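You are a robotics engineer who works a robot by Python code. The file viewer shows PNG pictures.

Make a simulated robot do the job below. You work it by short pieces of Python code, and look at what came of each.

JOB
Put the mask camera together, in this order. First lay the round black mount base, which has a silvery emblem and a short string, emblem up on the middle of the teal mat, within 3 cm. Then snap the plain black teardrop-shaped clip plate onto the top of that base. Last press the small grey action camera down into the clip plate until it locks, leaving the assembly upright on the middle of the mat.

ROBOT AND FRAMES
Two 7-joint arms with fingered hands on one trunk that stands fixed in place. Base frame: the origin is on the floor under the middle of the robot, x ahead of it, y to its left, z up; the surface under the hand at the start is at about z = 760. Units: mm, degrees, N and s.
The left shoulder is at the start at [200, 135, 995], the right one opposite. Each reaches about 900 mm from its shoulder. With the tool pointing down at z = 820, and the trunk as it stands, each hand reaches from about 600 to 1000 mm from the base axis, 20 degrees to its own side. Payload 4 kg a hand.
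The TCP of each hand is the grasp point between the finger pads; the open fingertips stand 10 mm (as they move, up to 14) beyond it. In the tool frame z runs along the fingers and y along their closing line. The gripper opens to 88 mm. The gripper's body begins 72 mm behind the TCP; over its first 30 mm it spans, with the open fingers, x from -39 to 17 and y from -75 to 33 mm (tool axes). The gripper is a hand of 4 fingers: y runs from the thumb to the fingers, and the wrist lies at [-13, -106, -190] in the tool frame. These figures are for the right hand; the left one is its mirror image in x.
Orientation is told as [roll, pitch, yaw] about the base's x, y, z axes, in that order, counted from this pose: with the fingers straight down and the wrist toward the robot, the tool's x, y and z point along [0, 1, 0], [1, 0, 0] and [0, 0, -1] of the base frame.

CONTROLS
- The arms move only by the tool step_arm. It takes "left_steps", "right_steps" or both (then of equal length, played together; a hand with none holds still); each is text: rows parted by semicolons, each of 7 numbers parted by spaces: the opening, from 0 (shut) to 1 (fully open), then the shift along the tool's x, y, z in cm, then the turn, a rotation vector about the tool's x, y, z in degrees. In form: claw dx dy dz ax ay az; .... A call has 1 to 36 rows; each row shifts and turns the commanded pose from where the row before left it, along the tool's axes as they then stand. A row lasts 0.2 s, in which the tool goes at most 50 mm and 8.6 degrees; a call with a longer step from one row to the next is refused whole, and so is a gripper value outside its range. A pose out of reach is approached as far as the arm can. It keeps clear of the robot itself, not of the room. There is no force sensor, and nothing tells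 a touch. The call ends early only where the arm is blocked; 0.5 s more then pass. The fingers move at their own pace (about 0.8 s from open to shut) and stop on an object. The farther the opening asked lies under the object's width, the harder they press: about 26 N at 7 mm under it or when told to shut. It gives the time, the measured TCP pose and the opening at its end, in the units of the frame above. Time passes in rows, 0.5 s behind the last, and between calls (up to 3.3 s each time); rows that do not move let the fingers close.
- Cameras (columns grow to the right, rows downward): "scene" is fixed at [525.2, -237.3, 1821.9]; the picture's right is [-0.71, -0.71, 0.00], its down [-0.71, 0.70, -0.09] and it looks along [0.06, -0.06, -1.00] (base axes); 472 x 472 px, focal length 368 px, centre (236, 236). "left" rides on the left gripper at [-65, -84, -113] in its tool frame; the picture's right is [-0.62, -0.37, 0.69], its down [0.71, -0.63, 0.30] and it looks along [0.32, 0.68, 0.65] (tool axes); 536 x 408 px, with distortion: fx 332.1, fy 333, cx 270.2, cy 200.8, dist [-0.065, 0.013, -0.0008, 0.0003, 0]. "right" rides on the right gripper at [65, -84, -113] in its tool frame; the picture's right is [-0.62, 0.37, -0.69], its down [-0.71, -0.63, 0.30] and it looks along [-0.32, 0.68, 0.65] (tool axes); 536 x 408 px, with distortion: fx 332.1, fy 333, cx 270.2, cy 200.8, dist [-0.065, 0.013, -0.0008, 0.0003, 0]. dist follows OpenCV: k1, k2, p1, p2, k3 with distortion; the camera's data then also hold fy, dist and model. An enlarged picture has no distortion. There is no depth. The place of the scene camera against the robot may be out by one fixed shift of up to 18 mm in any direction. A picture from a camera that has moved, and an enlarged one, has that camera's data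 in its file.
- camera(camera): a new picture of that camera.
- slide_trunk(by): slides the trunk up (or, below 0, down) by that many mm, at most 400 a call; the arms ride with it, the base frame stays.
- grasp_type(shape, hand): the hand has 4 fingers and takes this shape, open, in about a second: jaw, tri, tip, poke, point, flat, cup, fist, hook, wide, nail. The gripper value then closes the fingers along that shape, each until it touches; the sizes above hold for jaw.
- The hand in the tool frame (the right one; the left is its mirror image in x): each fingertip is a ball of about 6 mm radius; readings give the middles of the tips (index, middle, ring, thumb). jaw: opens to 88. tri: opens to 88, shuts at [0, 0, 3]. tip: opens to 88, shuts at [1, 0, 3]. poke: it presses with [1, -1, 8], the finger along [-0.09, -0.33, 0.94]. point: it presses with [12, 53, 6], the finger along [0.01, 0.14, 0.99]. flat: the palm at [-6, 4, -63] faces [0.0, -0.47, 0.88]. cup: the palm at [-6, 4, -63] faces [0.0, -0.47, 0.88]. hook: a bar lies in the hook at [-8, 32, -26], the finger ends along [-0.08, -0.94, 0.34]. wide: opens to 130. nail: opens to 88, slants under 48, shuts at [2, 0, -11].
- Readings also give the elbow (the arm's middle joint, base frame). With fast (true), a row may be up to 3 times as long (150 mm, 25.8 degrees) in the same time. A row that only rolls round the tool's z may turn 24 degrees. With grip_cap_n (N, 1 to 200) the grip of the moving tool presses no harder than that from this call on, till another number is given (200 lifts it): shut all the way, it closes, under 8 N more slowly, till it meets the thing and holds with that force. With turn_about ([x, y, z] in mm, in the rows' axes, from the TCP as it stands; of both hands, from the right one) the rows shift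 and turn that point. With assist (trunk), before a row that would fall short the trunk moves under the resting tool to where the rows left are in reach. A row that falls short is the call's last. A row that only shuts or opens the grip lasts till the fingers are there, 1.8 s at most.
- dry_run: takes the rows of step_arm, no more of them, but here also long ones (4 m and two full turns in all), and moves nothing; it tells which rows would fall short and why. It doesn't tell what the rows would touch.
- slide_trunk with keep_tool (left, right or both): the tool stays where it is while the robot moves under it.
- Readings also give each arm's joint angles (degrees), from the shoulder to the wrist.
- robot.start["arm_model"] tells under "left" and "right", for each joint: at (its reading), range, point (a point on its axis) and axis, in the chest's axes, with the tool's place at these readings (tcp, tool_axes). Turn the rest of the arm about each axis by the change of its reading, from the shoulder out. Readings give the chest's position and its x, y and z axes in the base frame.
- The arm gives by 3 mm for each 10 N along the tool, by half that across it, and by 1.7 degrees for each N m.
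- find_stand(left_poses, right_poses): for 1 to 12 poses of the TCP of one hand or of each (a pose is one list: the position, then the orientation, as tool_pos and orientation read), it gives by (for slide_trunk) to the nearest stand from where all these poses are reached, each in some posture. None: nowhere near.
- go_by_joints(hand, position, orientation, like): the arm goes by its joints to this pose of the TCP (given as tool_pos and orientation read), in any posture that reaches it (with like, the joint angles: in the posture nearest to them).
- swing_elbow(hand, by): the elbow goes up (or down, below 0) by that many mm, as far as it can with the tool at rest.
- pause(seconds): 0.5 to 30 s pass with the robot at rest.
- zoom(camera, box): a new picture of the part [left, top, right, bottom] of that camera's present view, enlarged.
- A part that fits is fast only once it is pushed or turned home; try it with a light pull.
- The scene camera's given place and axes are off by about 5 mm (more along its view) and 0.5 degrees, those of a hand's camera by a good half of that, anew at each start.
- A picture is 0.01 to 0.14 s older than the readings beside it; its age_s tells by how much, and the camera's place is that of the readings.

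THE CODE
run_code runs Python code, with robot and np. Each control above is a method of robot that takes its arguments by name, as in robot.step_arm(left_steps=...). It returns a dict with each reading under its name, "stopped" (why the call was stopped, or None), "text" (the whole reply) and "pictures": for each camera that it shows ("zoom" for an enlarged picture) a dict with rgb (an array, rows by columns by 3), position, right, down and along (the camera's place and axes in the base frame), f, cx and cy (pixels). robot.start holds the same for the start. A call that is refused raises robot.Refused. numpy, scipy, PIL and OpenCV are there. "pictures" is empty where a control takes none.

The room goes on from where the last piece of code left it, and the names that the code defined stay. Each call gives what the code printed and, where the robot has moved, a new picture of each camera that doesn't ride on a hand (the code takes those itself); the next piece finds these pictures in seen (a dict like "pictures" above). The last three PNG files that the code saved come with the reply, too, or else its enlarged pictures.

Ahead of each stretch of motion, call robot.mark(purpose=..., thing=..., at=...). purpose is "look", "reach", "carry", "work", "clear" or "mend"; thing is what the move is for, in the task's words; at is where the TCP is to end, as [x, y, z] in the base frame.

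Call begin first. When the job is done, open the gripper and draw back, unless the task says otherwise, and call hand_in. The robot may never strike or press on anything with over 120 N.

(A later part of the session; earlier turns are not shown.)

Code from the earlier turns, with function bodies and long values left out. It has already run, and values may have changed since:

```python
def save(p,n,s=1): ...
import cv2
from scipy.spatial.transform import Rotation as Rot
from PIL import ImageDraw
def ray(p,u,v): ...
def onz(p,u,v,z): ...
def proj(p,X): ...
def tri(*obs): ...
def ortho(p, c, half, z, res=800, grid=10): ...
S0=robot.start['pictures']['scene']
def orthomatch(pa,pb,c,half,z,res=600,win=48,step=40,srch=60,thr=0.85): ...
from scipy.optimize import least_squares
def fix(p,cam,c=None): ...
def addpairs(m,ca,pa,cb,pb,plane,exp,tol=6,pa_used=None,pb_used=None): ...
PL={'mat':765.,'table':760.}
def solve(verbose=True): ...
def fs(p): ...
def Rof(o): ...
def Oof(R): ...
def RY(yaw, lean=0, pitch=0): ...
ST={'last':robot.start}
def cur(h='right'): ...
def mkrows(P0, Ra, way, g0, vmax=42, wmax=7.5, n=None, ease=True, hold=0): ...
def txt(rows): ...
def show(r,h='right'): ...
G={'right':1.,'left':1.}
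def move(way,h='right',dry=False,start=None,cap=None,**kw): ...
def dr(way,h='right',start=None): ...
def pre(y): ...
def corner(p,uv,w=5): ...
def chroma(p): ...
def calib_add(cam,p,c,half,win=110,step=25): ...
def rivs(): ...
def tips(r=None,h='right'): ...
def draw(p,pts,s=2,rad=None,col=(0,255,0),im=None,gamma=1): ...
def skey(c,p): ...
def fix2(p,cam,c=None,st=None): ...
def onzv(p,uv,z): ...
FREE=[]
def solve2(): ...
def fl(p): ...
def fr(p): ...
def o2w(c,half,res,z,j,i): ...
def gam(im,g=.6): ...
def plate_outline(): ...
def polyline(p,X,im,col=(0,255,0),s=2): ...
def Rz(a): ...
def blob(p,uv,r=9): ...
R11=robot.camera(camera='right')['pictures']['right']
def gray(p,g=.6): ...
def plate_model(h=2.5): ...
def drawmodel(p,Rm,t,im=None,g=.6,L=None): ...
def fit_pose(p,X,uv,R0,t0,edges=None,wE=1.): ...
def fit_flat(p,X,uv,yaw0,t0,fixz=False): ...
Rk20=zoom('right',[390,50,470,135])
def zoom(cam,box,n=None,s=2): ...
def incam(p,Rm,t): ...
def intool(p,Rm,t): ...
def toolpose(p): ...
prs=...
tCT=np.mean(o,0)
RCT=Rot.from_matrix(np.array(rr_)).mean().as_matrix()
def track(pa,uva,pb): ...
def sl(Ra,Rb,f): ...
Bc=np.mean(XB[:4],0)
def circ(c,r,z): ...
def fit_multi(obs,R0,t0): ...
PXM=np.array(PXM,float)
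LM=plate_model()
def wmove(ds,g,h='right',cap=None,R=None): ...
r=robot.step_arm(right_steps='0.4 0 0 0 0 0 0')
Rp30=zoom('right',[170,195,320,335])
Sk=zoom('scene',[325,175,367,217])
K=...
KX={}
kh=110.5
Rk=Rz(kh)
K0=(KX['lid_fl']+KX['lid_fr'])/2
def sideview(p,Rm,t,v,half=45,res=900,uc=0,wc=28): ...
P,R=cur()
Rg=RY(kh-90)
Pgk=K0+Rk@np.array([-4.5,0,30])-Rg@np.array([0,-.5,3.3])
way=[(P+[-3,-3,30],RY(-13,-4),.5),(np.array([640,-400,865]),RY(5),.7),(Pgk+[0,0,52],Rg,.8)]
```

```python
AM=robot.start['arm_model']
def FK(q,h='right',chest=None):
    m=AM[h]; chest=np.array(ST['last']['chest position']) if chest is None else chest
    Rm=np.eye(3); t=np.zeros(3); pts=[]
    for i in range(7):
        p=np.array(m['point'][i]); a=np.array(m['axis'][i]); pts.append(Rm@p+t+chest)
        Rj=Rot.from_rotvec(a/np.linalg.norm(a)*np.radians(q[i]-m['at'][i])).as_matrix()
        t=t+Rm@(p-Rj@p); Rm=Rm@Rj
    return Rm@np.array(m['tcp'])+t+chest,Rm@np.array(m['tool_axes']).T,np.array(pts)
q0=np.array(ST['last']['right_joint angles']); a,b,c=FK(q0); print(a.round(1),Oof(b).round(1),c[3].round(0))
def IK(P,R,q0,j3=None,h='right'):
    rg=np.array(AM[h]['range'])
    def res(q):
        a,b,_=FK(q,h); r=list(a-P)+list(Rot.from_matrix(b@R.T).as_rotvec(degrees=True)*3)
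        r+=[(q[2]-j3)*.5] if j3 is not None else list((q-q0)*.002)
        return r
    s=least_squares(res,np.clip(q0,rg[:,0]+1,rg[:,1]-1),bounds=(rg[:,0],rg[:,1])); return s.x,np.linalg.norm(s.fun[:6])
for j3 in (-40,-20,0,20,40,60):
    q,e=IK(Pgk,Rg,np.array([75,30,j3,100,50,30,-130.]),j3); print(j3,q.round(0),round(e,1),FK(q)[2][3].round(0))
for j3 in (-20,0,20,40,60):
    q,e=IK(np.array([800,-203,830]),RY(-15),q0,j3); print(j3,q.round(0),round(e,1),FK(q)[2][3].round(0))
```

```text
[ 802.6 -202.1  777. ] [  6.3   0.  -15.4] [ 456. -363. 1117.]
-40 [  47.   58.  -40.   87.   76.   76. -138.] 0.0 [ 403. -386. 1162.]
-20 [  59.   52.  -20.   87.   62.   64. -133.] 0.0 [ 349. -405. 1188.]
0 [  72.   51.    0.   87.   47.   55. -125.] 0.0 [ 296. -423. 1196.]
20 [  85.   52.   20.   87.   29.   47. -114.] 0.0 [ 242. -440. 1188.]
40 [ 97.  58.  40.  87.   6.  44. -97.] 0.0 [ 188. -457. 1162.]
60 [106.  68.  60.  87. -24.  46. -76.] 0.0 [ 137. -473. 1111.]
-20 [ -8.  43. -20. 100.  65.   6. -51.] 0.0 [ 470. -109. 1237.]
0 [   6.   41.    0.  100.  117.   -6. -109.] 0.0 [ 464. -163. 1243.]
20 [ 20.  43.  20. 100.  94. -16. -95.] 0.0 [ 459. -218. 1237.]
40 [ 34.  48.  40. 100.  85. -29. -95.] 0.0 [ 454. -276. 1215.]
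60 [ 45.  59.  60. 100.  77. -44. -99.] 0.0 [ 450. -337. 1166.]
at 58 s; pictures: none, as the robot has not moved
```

```python
P,R=cur()
qa,_=IK(P+[-3,-3,35],RY(-15,-4),q0,58)
for j3 in (10,25,40):
    qb,e=IK(Pgk+[0,0,55],Rg,np.array([75,30,j3,100,50,30,-130.]),j3); print('target',qb.round(0),e)
    W=[]
    for f in np.linspace(0,1,9):
        a,b,c=FK(qa+(qb-qa)*f); W.append((a,b,.5+.3*f)); print('  ',a.round(0),Oof(b).round(0),c[3].round(0))
    W[0]=(P+[-3,-3,35],RY(-15,-4),.5)
    move(W,dry=True)
```

```text
target [  78.   45.   10.   87.   37.   55. -115.] 1.7613944956408514e-13
   [ 800. -204.  810.] [  4.  -0. -15.] [ 450. -345. 1156.]
   [ 807. -268.  809.] [  4.  -4. -11.] [ 430. -361. 1164.]
   [ 799. -332.  811.] [ 2. -8. -7.] [ 409. -375. 1172.]
   [ 777. -394.  813.] [ -0. -10.  -2.] [ 387. -386. 1180.]
   [ 740. -452.  817.] [ -2. -10.   3.] [ 364. -396. 1188.]
   [ 689. -504.  821.] [-4. -9.  8.] [ 339. -404. 1197.]
   [ 625. -548.  826.] [-4. -6. 13.] [ 315. -409. 1205.]
   [ 550. -581.  835.] [-3. -3. 17.] [ 290. -411. 1214.]
   [ 466. -602.  848.] [ 0.  0. 20.] [ 265. -411. 1223.]
17 rows: right hand would fall short: row 9, 10, 11, 12, 13, 14, 15, 16, 17 (row 9: joint 7 at its end (1 is at the shoulder); short by 13.0 mm and 1.0 degrees; another posture of the arm reaches the last pose; with assist the robot looks for a place from which the rows are in reach)
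right fingertips at the last pose, as now bent (base frame): [[489.0, -595.0, 857.0], [466.0, -612.0, 887.0], [468.0, -626.0, 893.0], [443.0, -611.0, 857.0]]
target [  88.   48.   25.   87.   24.   51. -107.] 3.1828039581417146e-12
   [ 800. -204.  810.] [  4.  -0. -15.] [ 450. -345. 1156.]
   [ 811. -269.  819.] [  4.  -6. -12.] [ 426. -365. 1163.]
   [ 807. -334.  828.] [  3. -10.  -8.] [ 401. -383. 1171.]
   [ 786. -396.  836.] [  1. -13.  -3.] [ 374. -397. 1178.]
   [ 750. -453.  840.] [ -2. -14.   3.] [ 346. -409. 1185.]
   [ 699. -504.  843.] [ -4. -12.   8.] [ 317. -418. 1192.]
   [ 633. -547.  843.] [-5. -9. 13.] [ 287. -423. 1199.]
   [ 555. -581.  844.] [-3. -5. 17.] [ 258. -425. 1207.]
   [ 466. -602.  848.] [-0.  0. 20.] [ 228. -424. 1214.]
17 rows: every row is in reach
right fingertips at the last pose, as now bent (base frame): [[488.0, -595.0, 858.0], [466.0, -612.0, 887.0], [468.0, -626.0, 893.0], [443.0, -611.0, 857.0]]
target [ 97.  52.  40.  87.   9.  49. -95.] 2.909410595173116e-13
   [ 800. -204.  810.] [  4.  -0. -15.] [ 450. -345. 1156.]
   [ 816. -269.  827.] [  5.  -7. -12.] [ 423. -370. 1161.]
   [ 814. -332.  843.] [  5. -13.  -8.] [ 394. -391. 1166.]
   [ 795. -393.  856.] [  3. -17.  -3.] [ 362. -409. 1171.]
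   [ 760. -449.  862.] [ -0. -18.   3.] [ 329. -423. 1176.]
   [ 708. -499.  863.] [ -3. -16.   8.] [ 295. -433. 1181.]
   [ 641. -542.  859.] [ -4. -12.  13.] [ 260. -438. 1186.]
   [ 560. -578.  853.] [-3. -7. 17.] [ 225. -440. 1191.]
   [ 466. -602.  848.] [-0.  0. 20.] [ 191. -438. 1196.]
18 rows: every row is in reach
right fingertips at the last pose, as now bent (base frame): [[489.0, -595.0, 858.0], [466.0, -612.0, 888.0], [468.0, -627.0, 894.0], [443.0, -611.0, 857.0]]
at 58 s; pictures: scene
```

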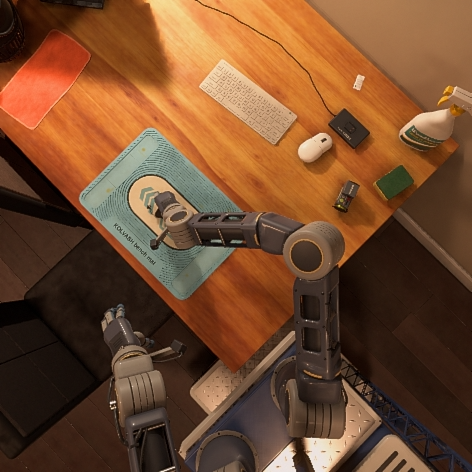

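```python
qb,e=IK(Pgk+[0,0,55],Rg,np.array([75,30,35,100,50,30,-130.]),35)
W=[]
for f in np.linspace(0,1,9):
    a,b,c=FK(qa+(qb-qa)*f); W.append((a,b,.45+.35*f))
W[0]=(P+[-2,-3,30],RY(-15,-5),.45)
t1=dr(W+[(Pgk,Rg,.8),(Pgk+[0,0,55],Rg,.8)]+W[-2:0:-1]+[(np.array([800,-203,835]),RY(-17),.8),(np.array([800,-203,800]),RY(-17),.8)]); print(t1)
r=move(W,dry=True)
if 'every row is in reach' in r['text']:
    robot.mark(purpose='reach',thing='small grey action camera',at=[float(v) for v in Pgk])
    r=move(W)
    r=robot.grasp_type(shape='tri',hand='right'); ST['last']=r; G['right']=1.; show(r)
    R31=robot.camera(camera='right')['pictures']['right']; save(R31,'r.png',2)
    Sa31=zoom('scene',[148,192,186,230],'Sa31')
    La31=zoom('left',[440,25,510,85],'La31')
```

```text
every row is in reach
18 rows: every row is in reach
right fingertips at the last pose, as now bent (base frame): [[489.0, -595.0, 858.0], [466.0, -612.0, 888.0], [468.0, -626.0, 894.0], [443.0, -611.0, 858.0]]
18 rows
t 62.4 stop None pos [466.6, -603.3, 845.7] ori [-0.2, -0.1, 20.7] w 70.1 
 tips [[0.3, 40.3, 3.2], [-6.7, -3.0, -39.7], [-20.7, -4.3, -47.1], [0.1, -41.8, 1.6]] 
 q [78.6, 45.6, 10.5, 86.8, 36.9, 55.4, -115.4] elbow [263.2, -411.3, 1221.6] chest [201.9, -1.1, 995.2]
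t 63.3 stop None pos [466.8, -603.2, 845.6] ori [-0.2, 0.0, 20.7] w 80.7 
 tips [[7.4, 48.9, 3.2], [-7.6, 43.9, 3.8], [-20.7, -4.3, -47.1], [0.1, -50.4, 1.0]] 
 q [78.5, 45.7, 10.5, 86.7, 36.9, 55.4, -115.3] elbow [263.2, -411.3, 1221.6] chest [201.9, -1.2, 995.2]
at 64 s; pictures: scene, r.png, Sa31.png, La31.png
```

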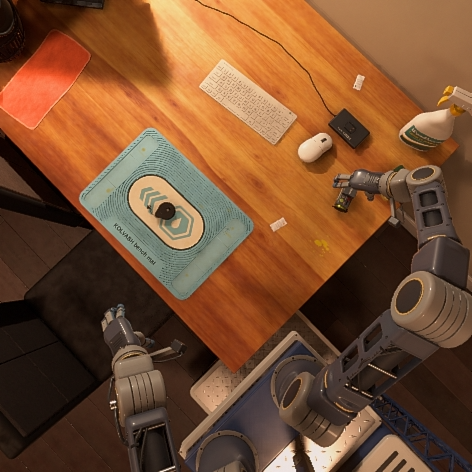

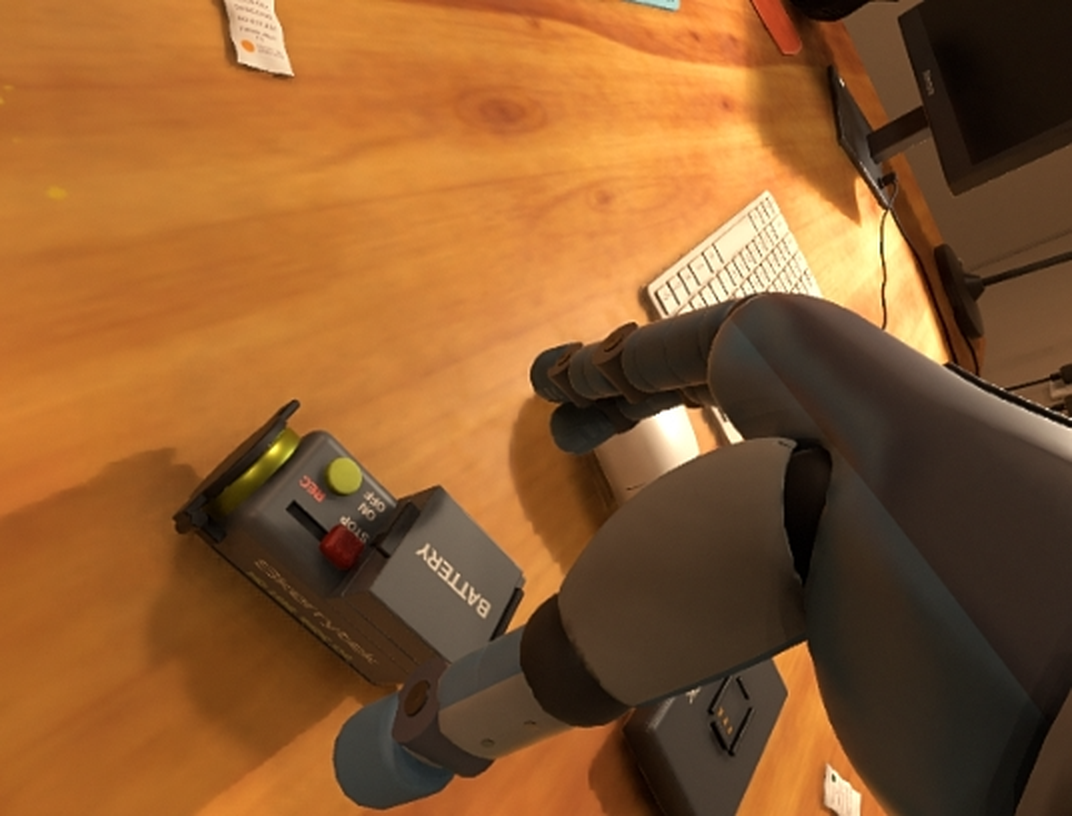

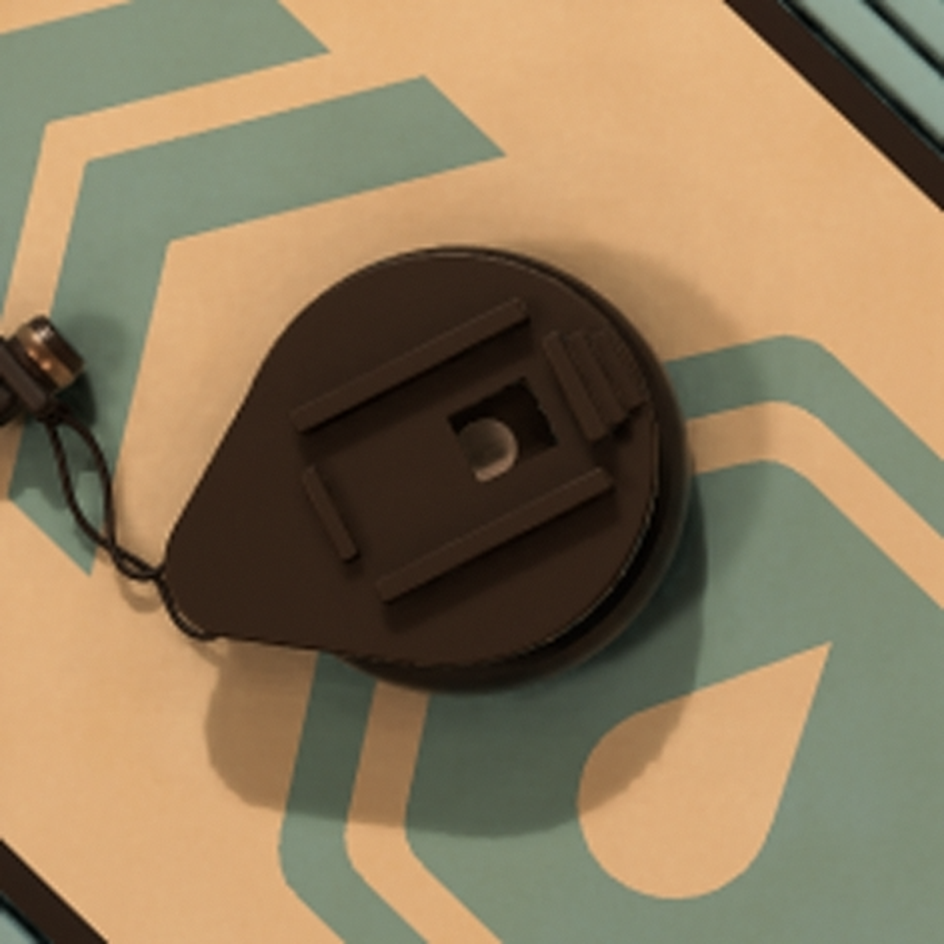

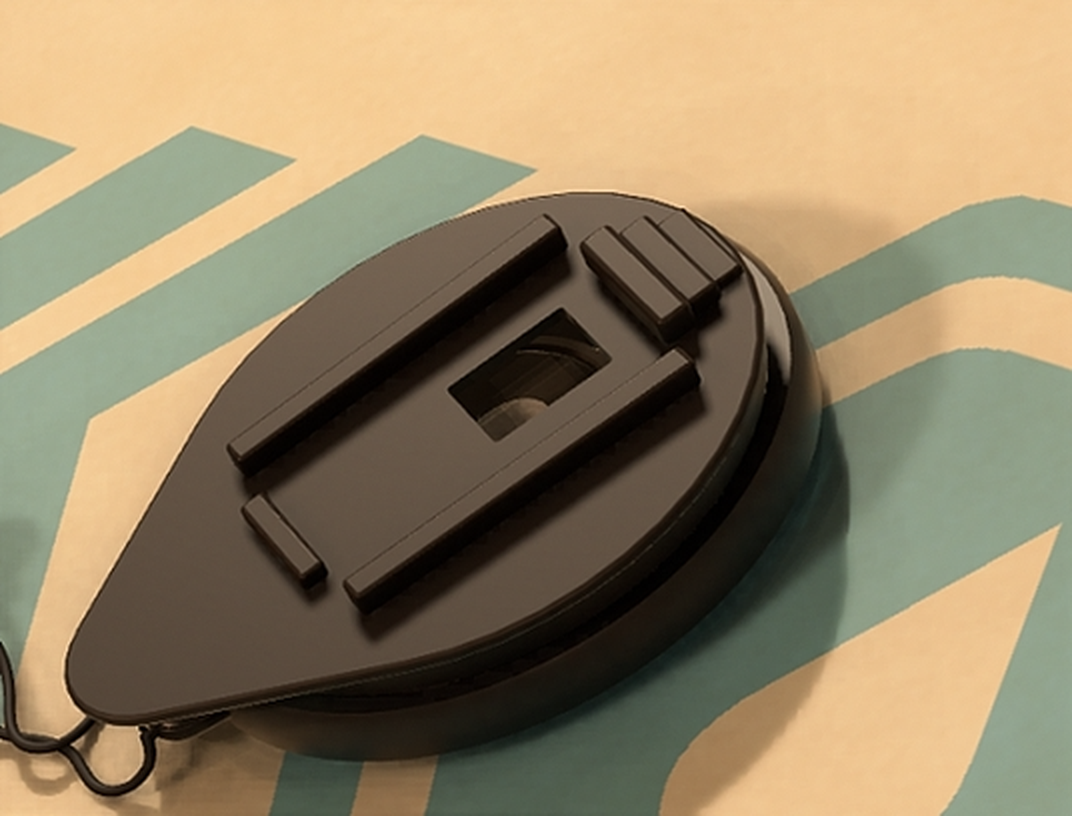

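```python
Rk31=zoom('right',[80,190,280,350]); 
def cam_model():
    def box(u0,u1,v0,v1,w0,w1):
        c=lambda w:np.array([[u0,v0,w],[u1,v0,w],[u1,v1,w],[u0,v1,w],[u0,v0,w]],float)
        return [c(w0),c(w1)]+[np.array([[u,v,w0],[u,v,w1]],float) for u in(u0,u1) for v in(v0,v1)]
    return box(-36.5,0,-17.3,17.3,34.3,55)+box(-14.5,12.6,-9.8,9.8,0,.01)[:1]
drawmodel(fr(Rk31),Rk,K0,L=cam_model()).save('a.png'); draw(Rk31,[],gamma=.6).save('b.png'); draw(Sk,[],gamma=.7).save('c.png')
```

```text
at 64 s; pictures: a.png, b.png, c.png
```

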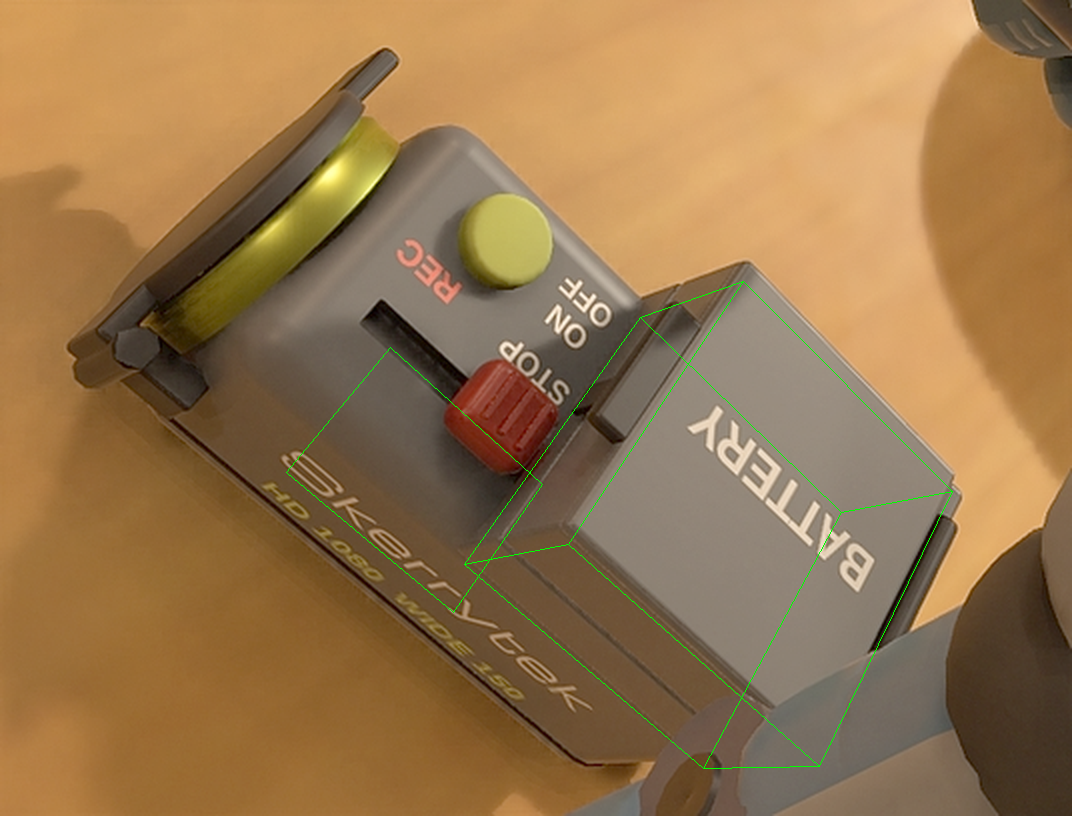

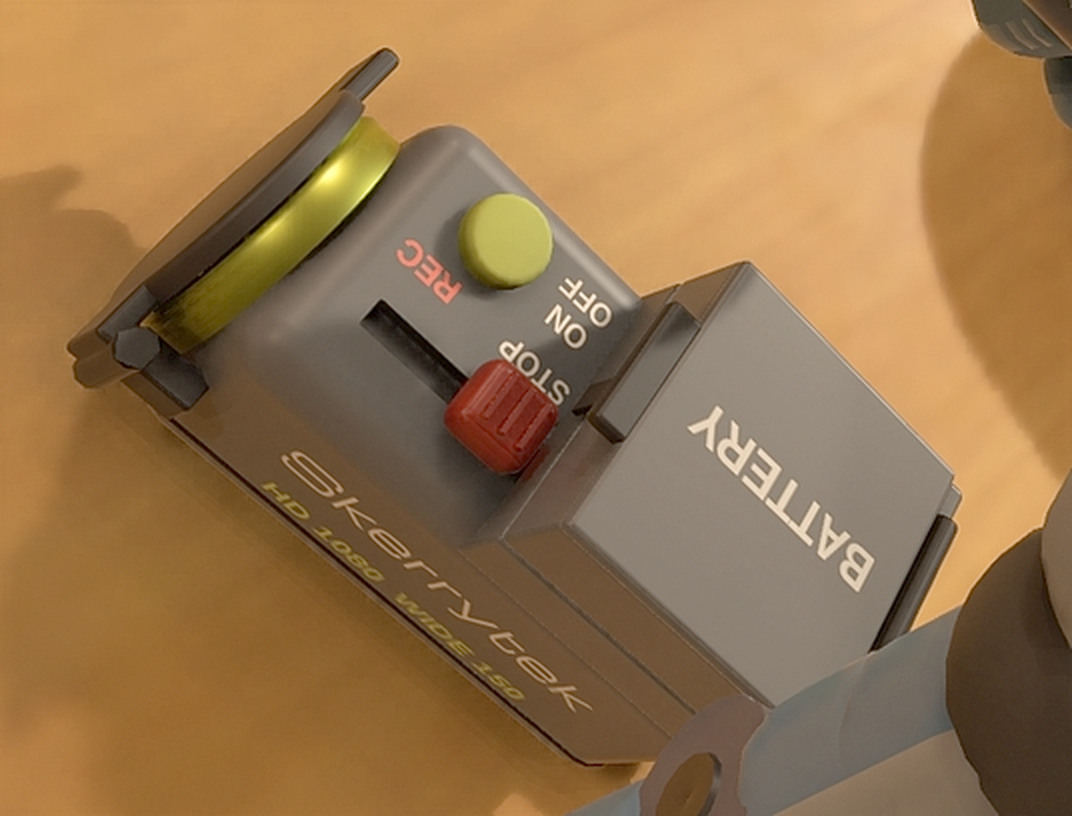

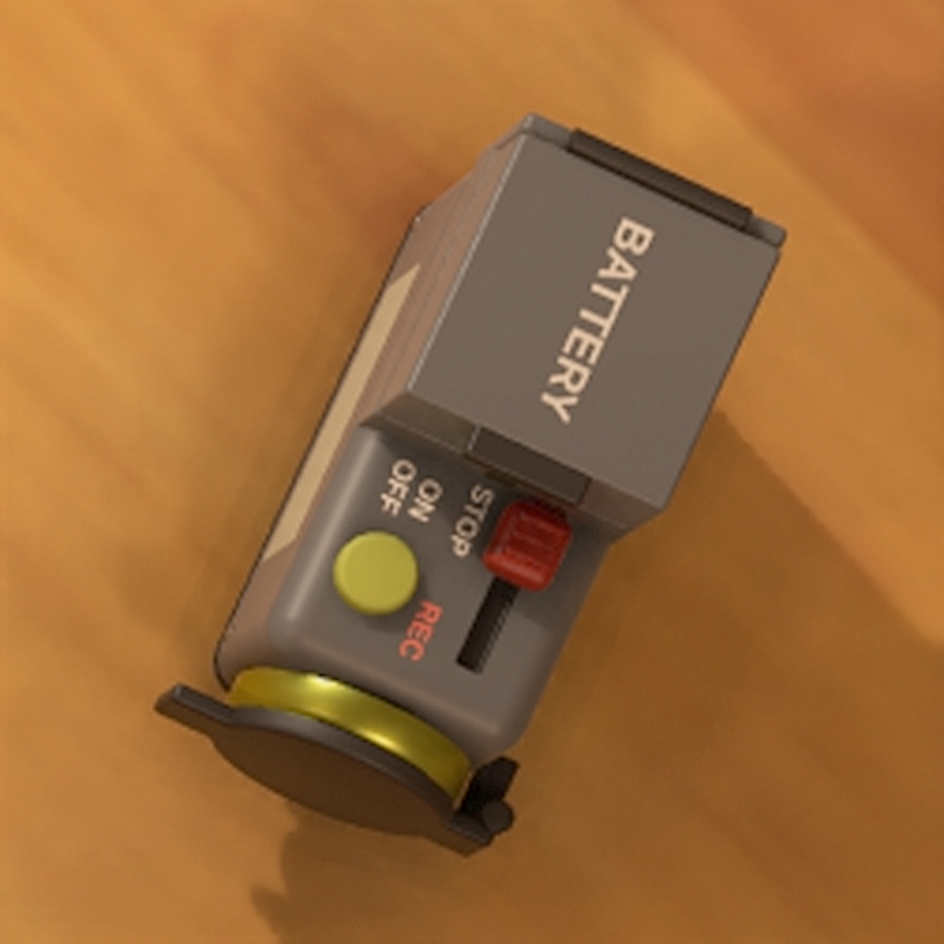

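```python
KP={'lid_fl':((409,389),(748,262),(665,315)),'lid_fr':((667,506),(568,523),(748,397)),'lid_rl':((524,133),(954,474),(590,103)),
'slot_a':((457,663),(381,299),None),'slot_b':((481,674),(361,320),None),'Yfoot':((542,408),(716,408),None),'Yarm':((567,423),(689,428),None),
'Bb':((622,217),(874,565),None),'Bt':((653,230),(858,591),None),'btn':((376,571),(510,238),(609,498)),'hous_fr':((608,543),(462,548),None)}
n1=len(FREE)
for k,(a,b,c) in KP.items():
    f=[('scene',Sk,a[0]/2,a[1]/2),('right',Rk31,b[0]/2,b[1]/2)]
    if c: f.append(('right',Rk20,c[0]/2,c[1]/2))
    FREE.append(f)
for k in('lcd_ft','lcd_fb','lcd_rt'): a,b=K[k]; FREE.append([('scene',Sk,a[0]/2,a[1]/2),('right',Rk20,b[0]/2,b[1]/2)])
solve2()
KX={}
for k,f in zip(list(KP)+['lcd_ft','lcd_fb','lcd_rt'],FREE[n1:]): KX[k],e=tri(*[(fix2(p,c),u,v) for c,p,u,v in f]); print(k,KX[k].round(1),np.round(e,2))
d1=KX['lid_fl']-KX['lid_rl']; d2=KX['lid_fr']-KX['lid_fl']; h1=np.degrees(np.arctan2(d1[1],d1[0])); h2=np.degrees(np.arctan2(d2[1],d2[0]))%360-90; print(h1,h2)
kh=(h1+h2)/2; Rk=Rz(kh); K0=(KX['lid_fl']+KX['lid_fr'])/2; K0[2]-=55
KM={k:Rk.T@(x-K0) for k,x in KX.items()}
for k in KM: print(k,KM[k].round(1))
def onv(p,uv,v):
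    o,d=ray(p,*uv); o=Rk.T@(o-K0); d=Rk.T@d; return o+d*(v-o[1])/d[1]
for v in(-10,-9,-8): print(v,onv(fr(Rk20),(288/2,445/2),v).round(1),onv(fr(Rk20),(335/2,601/2),v).round(1))
print(K0,PL)
```

```text
left [ 516.9  -51.7 1141.5] [-0.02 -0.05 -0.07 -0.02  0.02  0.03]
left [ 516.9  -51.5 1141.6] [ 0.07 -0.16  0.05 -0.03 -0.02 -0.01]
left [ 516.9  -51.5 1141.7] [-0.01  0.02 -0.05  0.01  0.01 -0.01]
left [ 516.9  -51.5 1141.9] [ 0.   -0.08  0.11 -0.03 -0.02 -0.01]
right [ 267.5 -355.2 1088.2] [-0.06  0.31 -0.27 -0.   -0.11 -0.03]
right [ 364.2 -571.4  959.7] [ 0.1  -0.28 -0.44  0.02  0.   -0.01]
right [ 644.9 -208.8  925.4] [-0.54  0.27 -0.76  0.01  0.   -0.03]
right [ 650.8 -157.5  833.4] [-0.2  -0.14 -0.63  0.01  0.07  0.01]
right [ 653.6 -156.6  818.1] [ 0.57 -0.22  0.04  0.03  0.02  0.  ]
right [ 699.2 -162.3  903.6] [ 0.09 -0.77  1.11 -0.07  0.04  0.27]
right [ 733.  -129.2  901.1] [ 0.29 -1.04  0.39 -0.04  0.17 -0.51]
right [ 741.3 -124.3  897.1] [-0.28  0.95  1.09  0.11  0.12  0.21]
right [ 815.4 -209.3  891.6] [-0.12  0.19  0.47 -0.1   0.07 -0.06]
right [ 822.  -281.5  864.4] [ 0.02  0.99 -1.57 -0.08  0.06 -0.08]
right [ 838.  -291.4  824.4] [ 0.04 -0.    0.32  0.    0.    0.  ]
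{'scene': array([-17.1 ,  -0.78,  -9.03,   0.11,   0.  ,  -0.36]), 'left': array([ 0.77, -1.5 , -0.53,  0.15,  0.12, -0.14]), 'right': array([ 3.21, -1.93,  4.  , -0.22, -0.32, -0.09])} {'mat': np.float64(764.6864567703221), 'table': np.float64(759.8310797349933)} rms 0.5726782429311614 sd [4.   4.43 1.76 0.24 0.21 0.08 1.39 1.16 1.39 0.13 0.15 0.16 1.   0.52
 0.96 0.11 0.11 0.11 1.18 1.45]
lid_fl [ 480.5 -591.1  816.7] [0.21 0.12 0.26]
lid_fr [ 447.8 -603.1  817.2] [0.32 0.38 0.08]
lid_rl [ 493.  -624.9  816.5] [0.11 0.08 0.06]
slot_a [ 450.8 -576.5  799.5] [0.03 0.03]
slot_b [ 447.8 -577.5  800. ] [0.08 0.08]
Yfoot [ 467.4 -601.5  817.9] [0.44 0.44]
Yarm [ 463.8 -602.   817.6] [0.02 0.02]
Bb [ 477.  -626.3  816.5] [0.17 0.17]
Bt [ 473.2 -627.3  817.2] [0.13 0.13]
btn [ 466.2 -577.2  801. ] [0.12 0.19 0.13]
hous_fr [ 447.8 -602.9  795.6] [0.17 0.17]
lcd_ft [ 475.8 -575.8  792. ] [0.18 0.18]
lcd_fb [ 475.8 -576.3  777. ] [0.08 0.08]
lcd_rt [ 489.7 -613.   792.2] [0.03 0.03]
110.35247796699181 110.10550775697396
lid_fl [ -0.  -17.4  54.8]
lid_fr [ 0.  17.4 55.2]
lid_rl [-36.1 -17.5  54.6]
slot_a [23.9  5.3 37.6]
slot_b [24.1  8.5 38.1]
Yfoot [-5.2 -1.5 55.9]
Yarm [-4.5  2.  55.6]
Bb [-31.8  -2.   54.6]
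Bt [-31.4   1.9  55.2]
btn [17.9 -8.8 39.1]
hous_fr [ 0.2 17.3 33.6]
lcd_ft [ 16.  -18.4  30. ]
lcd_fb [ 15.5 -18.1  15. ]
lcd_rt [-23.8 -18.5  30.2]
-10 [-14.1 -10.    0.2] [ 13.8 -10.    0.2]
-9 [-14.6  -9.   -0.1] [13.3 -9.  -0.1]
-8 [-15.2  -8.   -0.4] [12.8 -8.  -0.4]
[ 464.11204065 -597.09416453  761.96018643] {'mat': np.float64(764.6864567703221), 'table': np.float64(759.8310797349933)}
at 64 s; pictures: none, as the robot has not moved
```

```python
def toolpose2(p):
    q=fr(p); M=np.stack([q['right'],q['down'],q['along']],1); R=M@RCT.T; return q['position']-R@tCT,R
# keep the camera-in-tool transform in step with the latest calibration
def recal_tool():
    global tCT,RCT
    o=[];rr_=[]
    for p,P,O in prs:
        R=Rof(O); q=fix(p,'right'); o.append(R.T@(q['position']-P)); rr_.append(R.T@np.stack([q['right'],q['down'],q['along']],1))
    tCT=np.mean(o,0); RCT=Rot.from_matrix(np.array(rr_)).mean().as_matrix(); print(tCT)
recal_tool()
P,R=toolpose2(Rk31); print(P,Oof(R))
Rg=RY(kh-90); Pgk=K0+Rk@np.array([-4,0,29.5])-Rg@np.array([0,-1,3.3]); print(Pgk)
r=move([(Pgk+[0,0,28],Rg,.72),(Pgk,Rg,.62)],start=(P,R),vmax=16)
T=tips(); print((T-K0)@Rk)
Rk32=zoom('right',[150,150,370,370]); im=draw(fr(Rk32),T[[0,1,3]],rad=6,gamma=.6); drawmodel(fr(Rk32),Rk,K0,im,L=cam_model()).save('a.png')
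```

```text
[  63.14742759  -79.37209346 -113.46052329]
[ 466.54089762 -602.84409808  846.22330357] [-0.12127698 -0.05640966 20.70964606]
[ 466.43345103 -600.50166417  794.76018643]
6 rows
t 65.4 stop None pos [466.9, -601.6, 795.2] ori [-0.1, 0.0, 20.2] w 53.1 
 tips [[6.9, 31.9, 3.5], [-6.7, 33.1, 3.7], [-21.5, -6.0, -47.1], [-0.1, -31.8, 2.2]] 
 q [79.1, 50.6, 11.4, 87.9, 38.0, 50.1, -119.0] elbow [264.7, -426.6, 1195.1] chest [201.9, -1.2, 995.2]
[[  1.68582936 -32.96148081  29.72777614]
 [-11.91510447 -34.15459861  29.55151291]
 [-26.60663195   4.95284062  80.37726639]
 [ -5.27965662  30.74205203  31.03999146]]
at 65 s; pictures: scene, a.png
```

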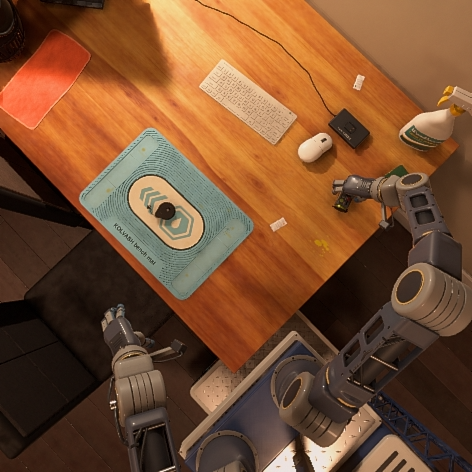

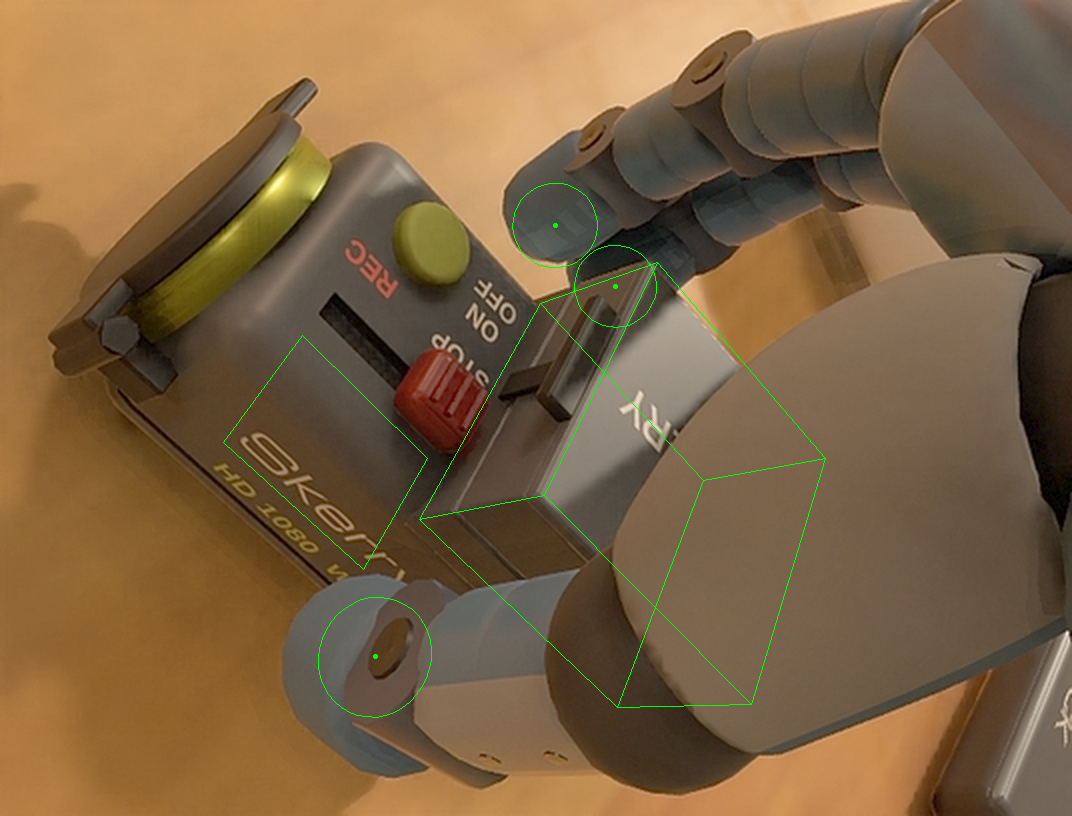

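```python
r=robot.step_arm(right_steps='0.45 0 -0.08 0 0 0 0; 0.15 0 0 0 0 0 0; 0.15 0 0 0 0 0 0',grip_cap_n=26); ST['last']=r; G['right']=.15; show(r)
T=tips(); print((T-K0)@Rk)
Rk33=zoom('right',[150,150,370,370]); im=draw(fr(Rk33),T[[0,1,3]],rad=6,gamma=.6); drawmodel(fr(Rk33),Rk,K0,im,L=cam_model()).save('a.png')
```

```text
t 67.3 stop None pos [465.4, -603.7, 795.6] ori [-0.1, 0.0, 20.2] w 27.6 
 tips [[7.7, 22.8, 2.6], [-7.0, 22.4, 3.6], [-20.6, -6.0, -50.2], [1.3, -19.7, 1.9]] 
 q [79.2, 50.7, 11.4, 87.7, 38.0, 50.3, -119.0] elbow [264.7, -426.6, 1195.1] chest [201.9, -1.2, 995.2]
[[  1.04019504 -21.72828691  31.0263785 ]
 [-13.66132361 -21.32084759  30.05203635]
 [-27.15303151   7.08598314  83.87569088]
 [ -5.33706678  20.77494555  31.73754754]]
at 67 s; pictures: scene, a.png
```

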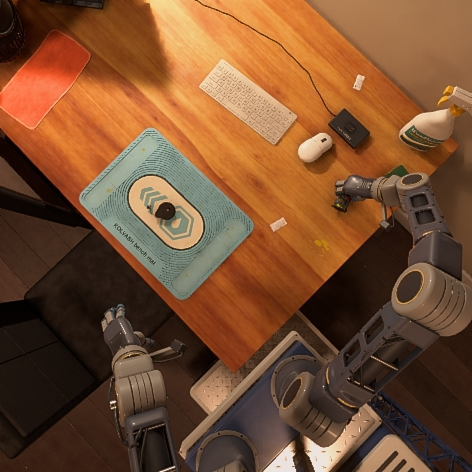

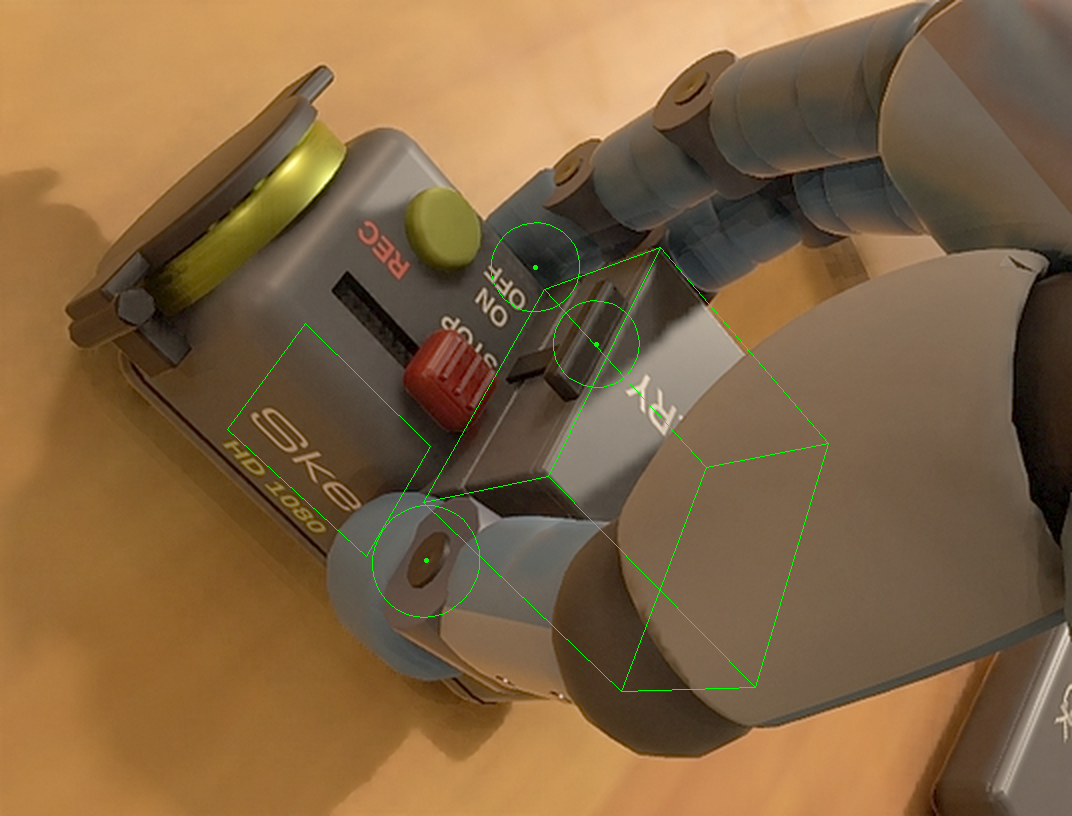

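```python
iA=[0,1,2,3,4,5,6,7,8,9,10,11,12,13,14]
uvLa=np.array([(357,596),(344,581),(239,458),(227,446),(556,227),(447,389),(562,308),(613,358),(496,443),(661,319),(583,243),(301,573),(320,562),(242,508),(260,494)])/2
uvSa=np.array([(385,600),(376,581),(299,431),(290,414),(527,316),(447,416),(526,378),(557,442),(479,481),(590,437),(544,341),(342,560),(356,553),(302,472),(315,465)])/2
Rq,tq,e=fit_multi([(fl(La31),PXM,uvLa),(fs(Sa31),PXM,uvSa)],Rz(72.6),np.r_[Bc[:2],777.5]); print(tq,Rot.from_matrix(Rq).as_euler('xyz',degrees=True),e)
Hh=Rot.from_matrix(Rq).as_euler('xyz',degrees=True)[2]; Pk=tq.copy()
drawmodel(fl(La31),Rz(Hh),Pk,L=LM).save('a.png')
KN=['lid_fl','lid_fr','slot_a','slot_b','Yfoot','Yarm','btn','hous_fr']
uv33=np.array([(661,246),(548,475),(349,271),(332,290),(646,374),(624,396),(449,225),(430,497)])/2
Rk3,tk3,e=fit_pose(fr(Rk33),[KM[k] for k in KN],uv33,Rk,K0); print(tk3,Rot.from_matrix(Rk3).as_euler('xyz',degrees=True),e)
Rtk,ttk=intool(fr(Rk33),Rk3,tk3); print(ttk)
P,R=toolpose2(Rk33)
foot=np.array([-.5,0,0]); Rt_=Rz(Hh)@Rtk.T; Pt_=Pk-Rt_@(ttk+Rtk@foot); print(Pt_,Oof(Rt_))
w1=[(P+[0,0,40],R,.15),(np.array([630,-420,870]),RY(3),.15),(Pt_+[-12,-14,35],Rt_,.15),(Pt_+[0,0,12],Rt_,.15)]
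move(w1,dry=True,start=(P,R))
w2=[(P+[0,0,40],R,.15),(np.array([633,-530,860]),RY(12),.15),(np.array([760,-390,862]),RY(-2),.15),(Pt_+[-2,-20,35],Rt_,.15),(Pt_+[0,0,12],Rt_,.15)]
move(w2,dry=True,start=(P,R))
```

```text
[ 800.61650528 -201.5914361   778.38197502] [ 0.70229196  0.48864689 72.6164455 ] 0.31275848097132963
[ 465.32377163 -596.60794486  761.25676205] [ -0.88062809  -0.30758843 110.09591512] 2.0227955084821576
[ 4.67978898  2.25473667 32.84009908]
[ 797.78907544 -204.856665    811.28470219] [ -0.39085927   0.90354081 -17.21188251]
17 rows: every row is in reach
right fingertips at the last pose, as now bent (base frame): [[823.0, -206.0, 823.0], [818.0, -220.0, 823.0], [788.0, -225.0, 877.0], [780.0, -199.0, 824.0]]
18 rows: every row is in reach
right fingertips at the last pose, as now bent (base frame): [[823.0, -206.0, 823.0], [818.0, -220.0, 823.0], [788.0, -224.0, 877.0], [781.0, -199.0, 824.0]]
at 67 s; pictures: scene, a.png
```

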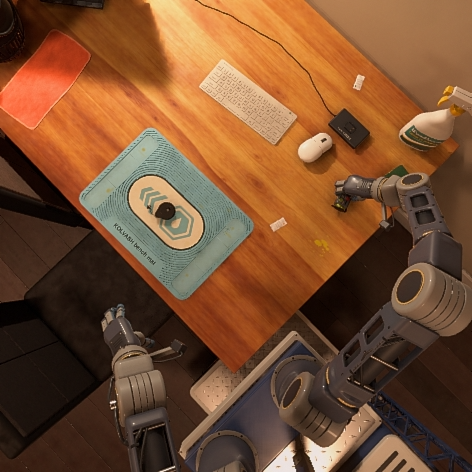

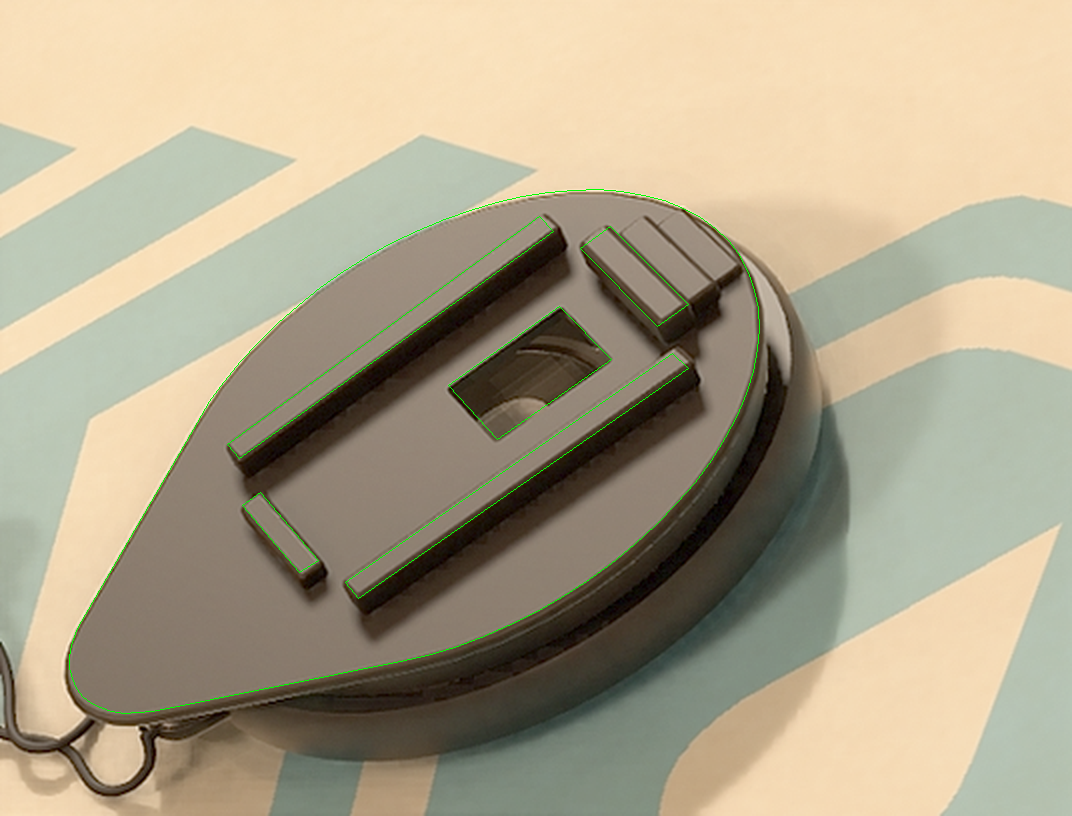

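```python
robot.mark(purpose='carry',thing='small grey action camera',at=[float(v) for v in Pt_])
r=move(w1,start=(P,R),vmax=38)
R34=robot.camera(camera='right')['pictures']['right']; save(R34,'r.png',2)
Rk34=zoom('right',[150,150,370,370]); draw(Rk34,[],gamma=.6).save('a.png')
Lk34=zoom('left',[415,0,525,90]); draw(Lk34,[],gamma=.6).save('b.png')
```

```text
18 rows
t 71.8 stop None pos [799.5, -206.4, 827.8] ori [-0.3, 0.9, -17.3] w 26.8 
 tips [[7.7, 22.8, 2.6], [-8.5, 22.8, 3.2], [-20.9, -4.0, -54.4], [0.0, -19.5, 1.6]] 
 q [-10.9, 43.7, -23.7, 98.8, 57.8, 7.9, -39.6] elbow [470.7, -97.6, 1231.4] chest [202.3, -0.6, 995.0]
at 72 s; pictures: scene, r.png, a.png, b.png
```

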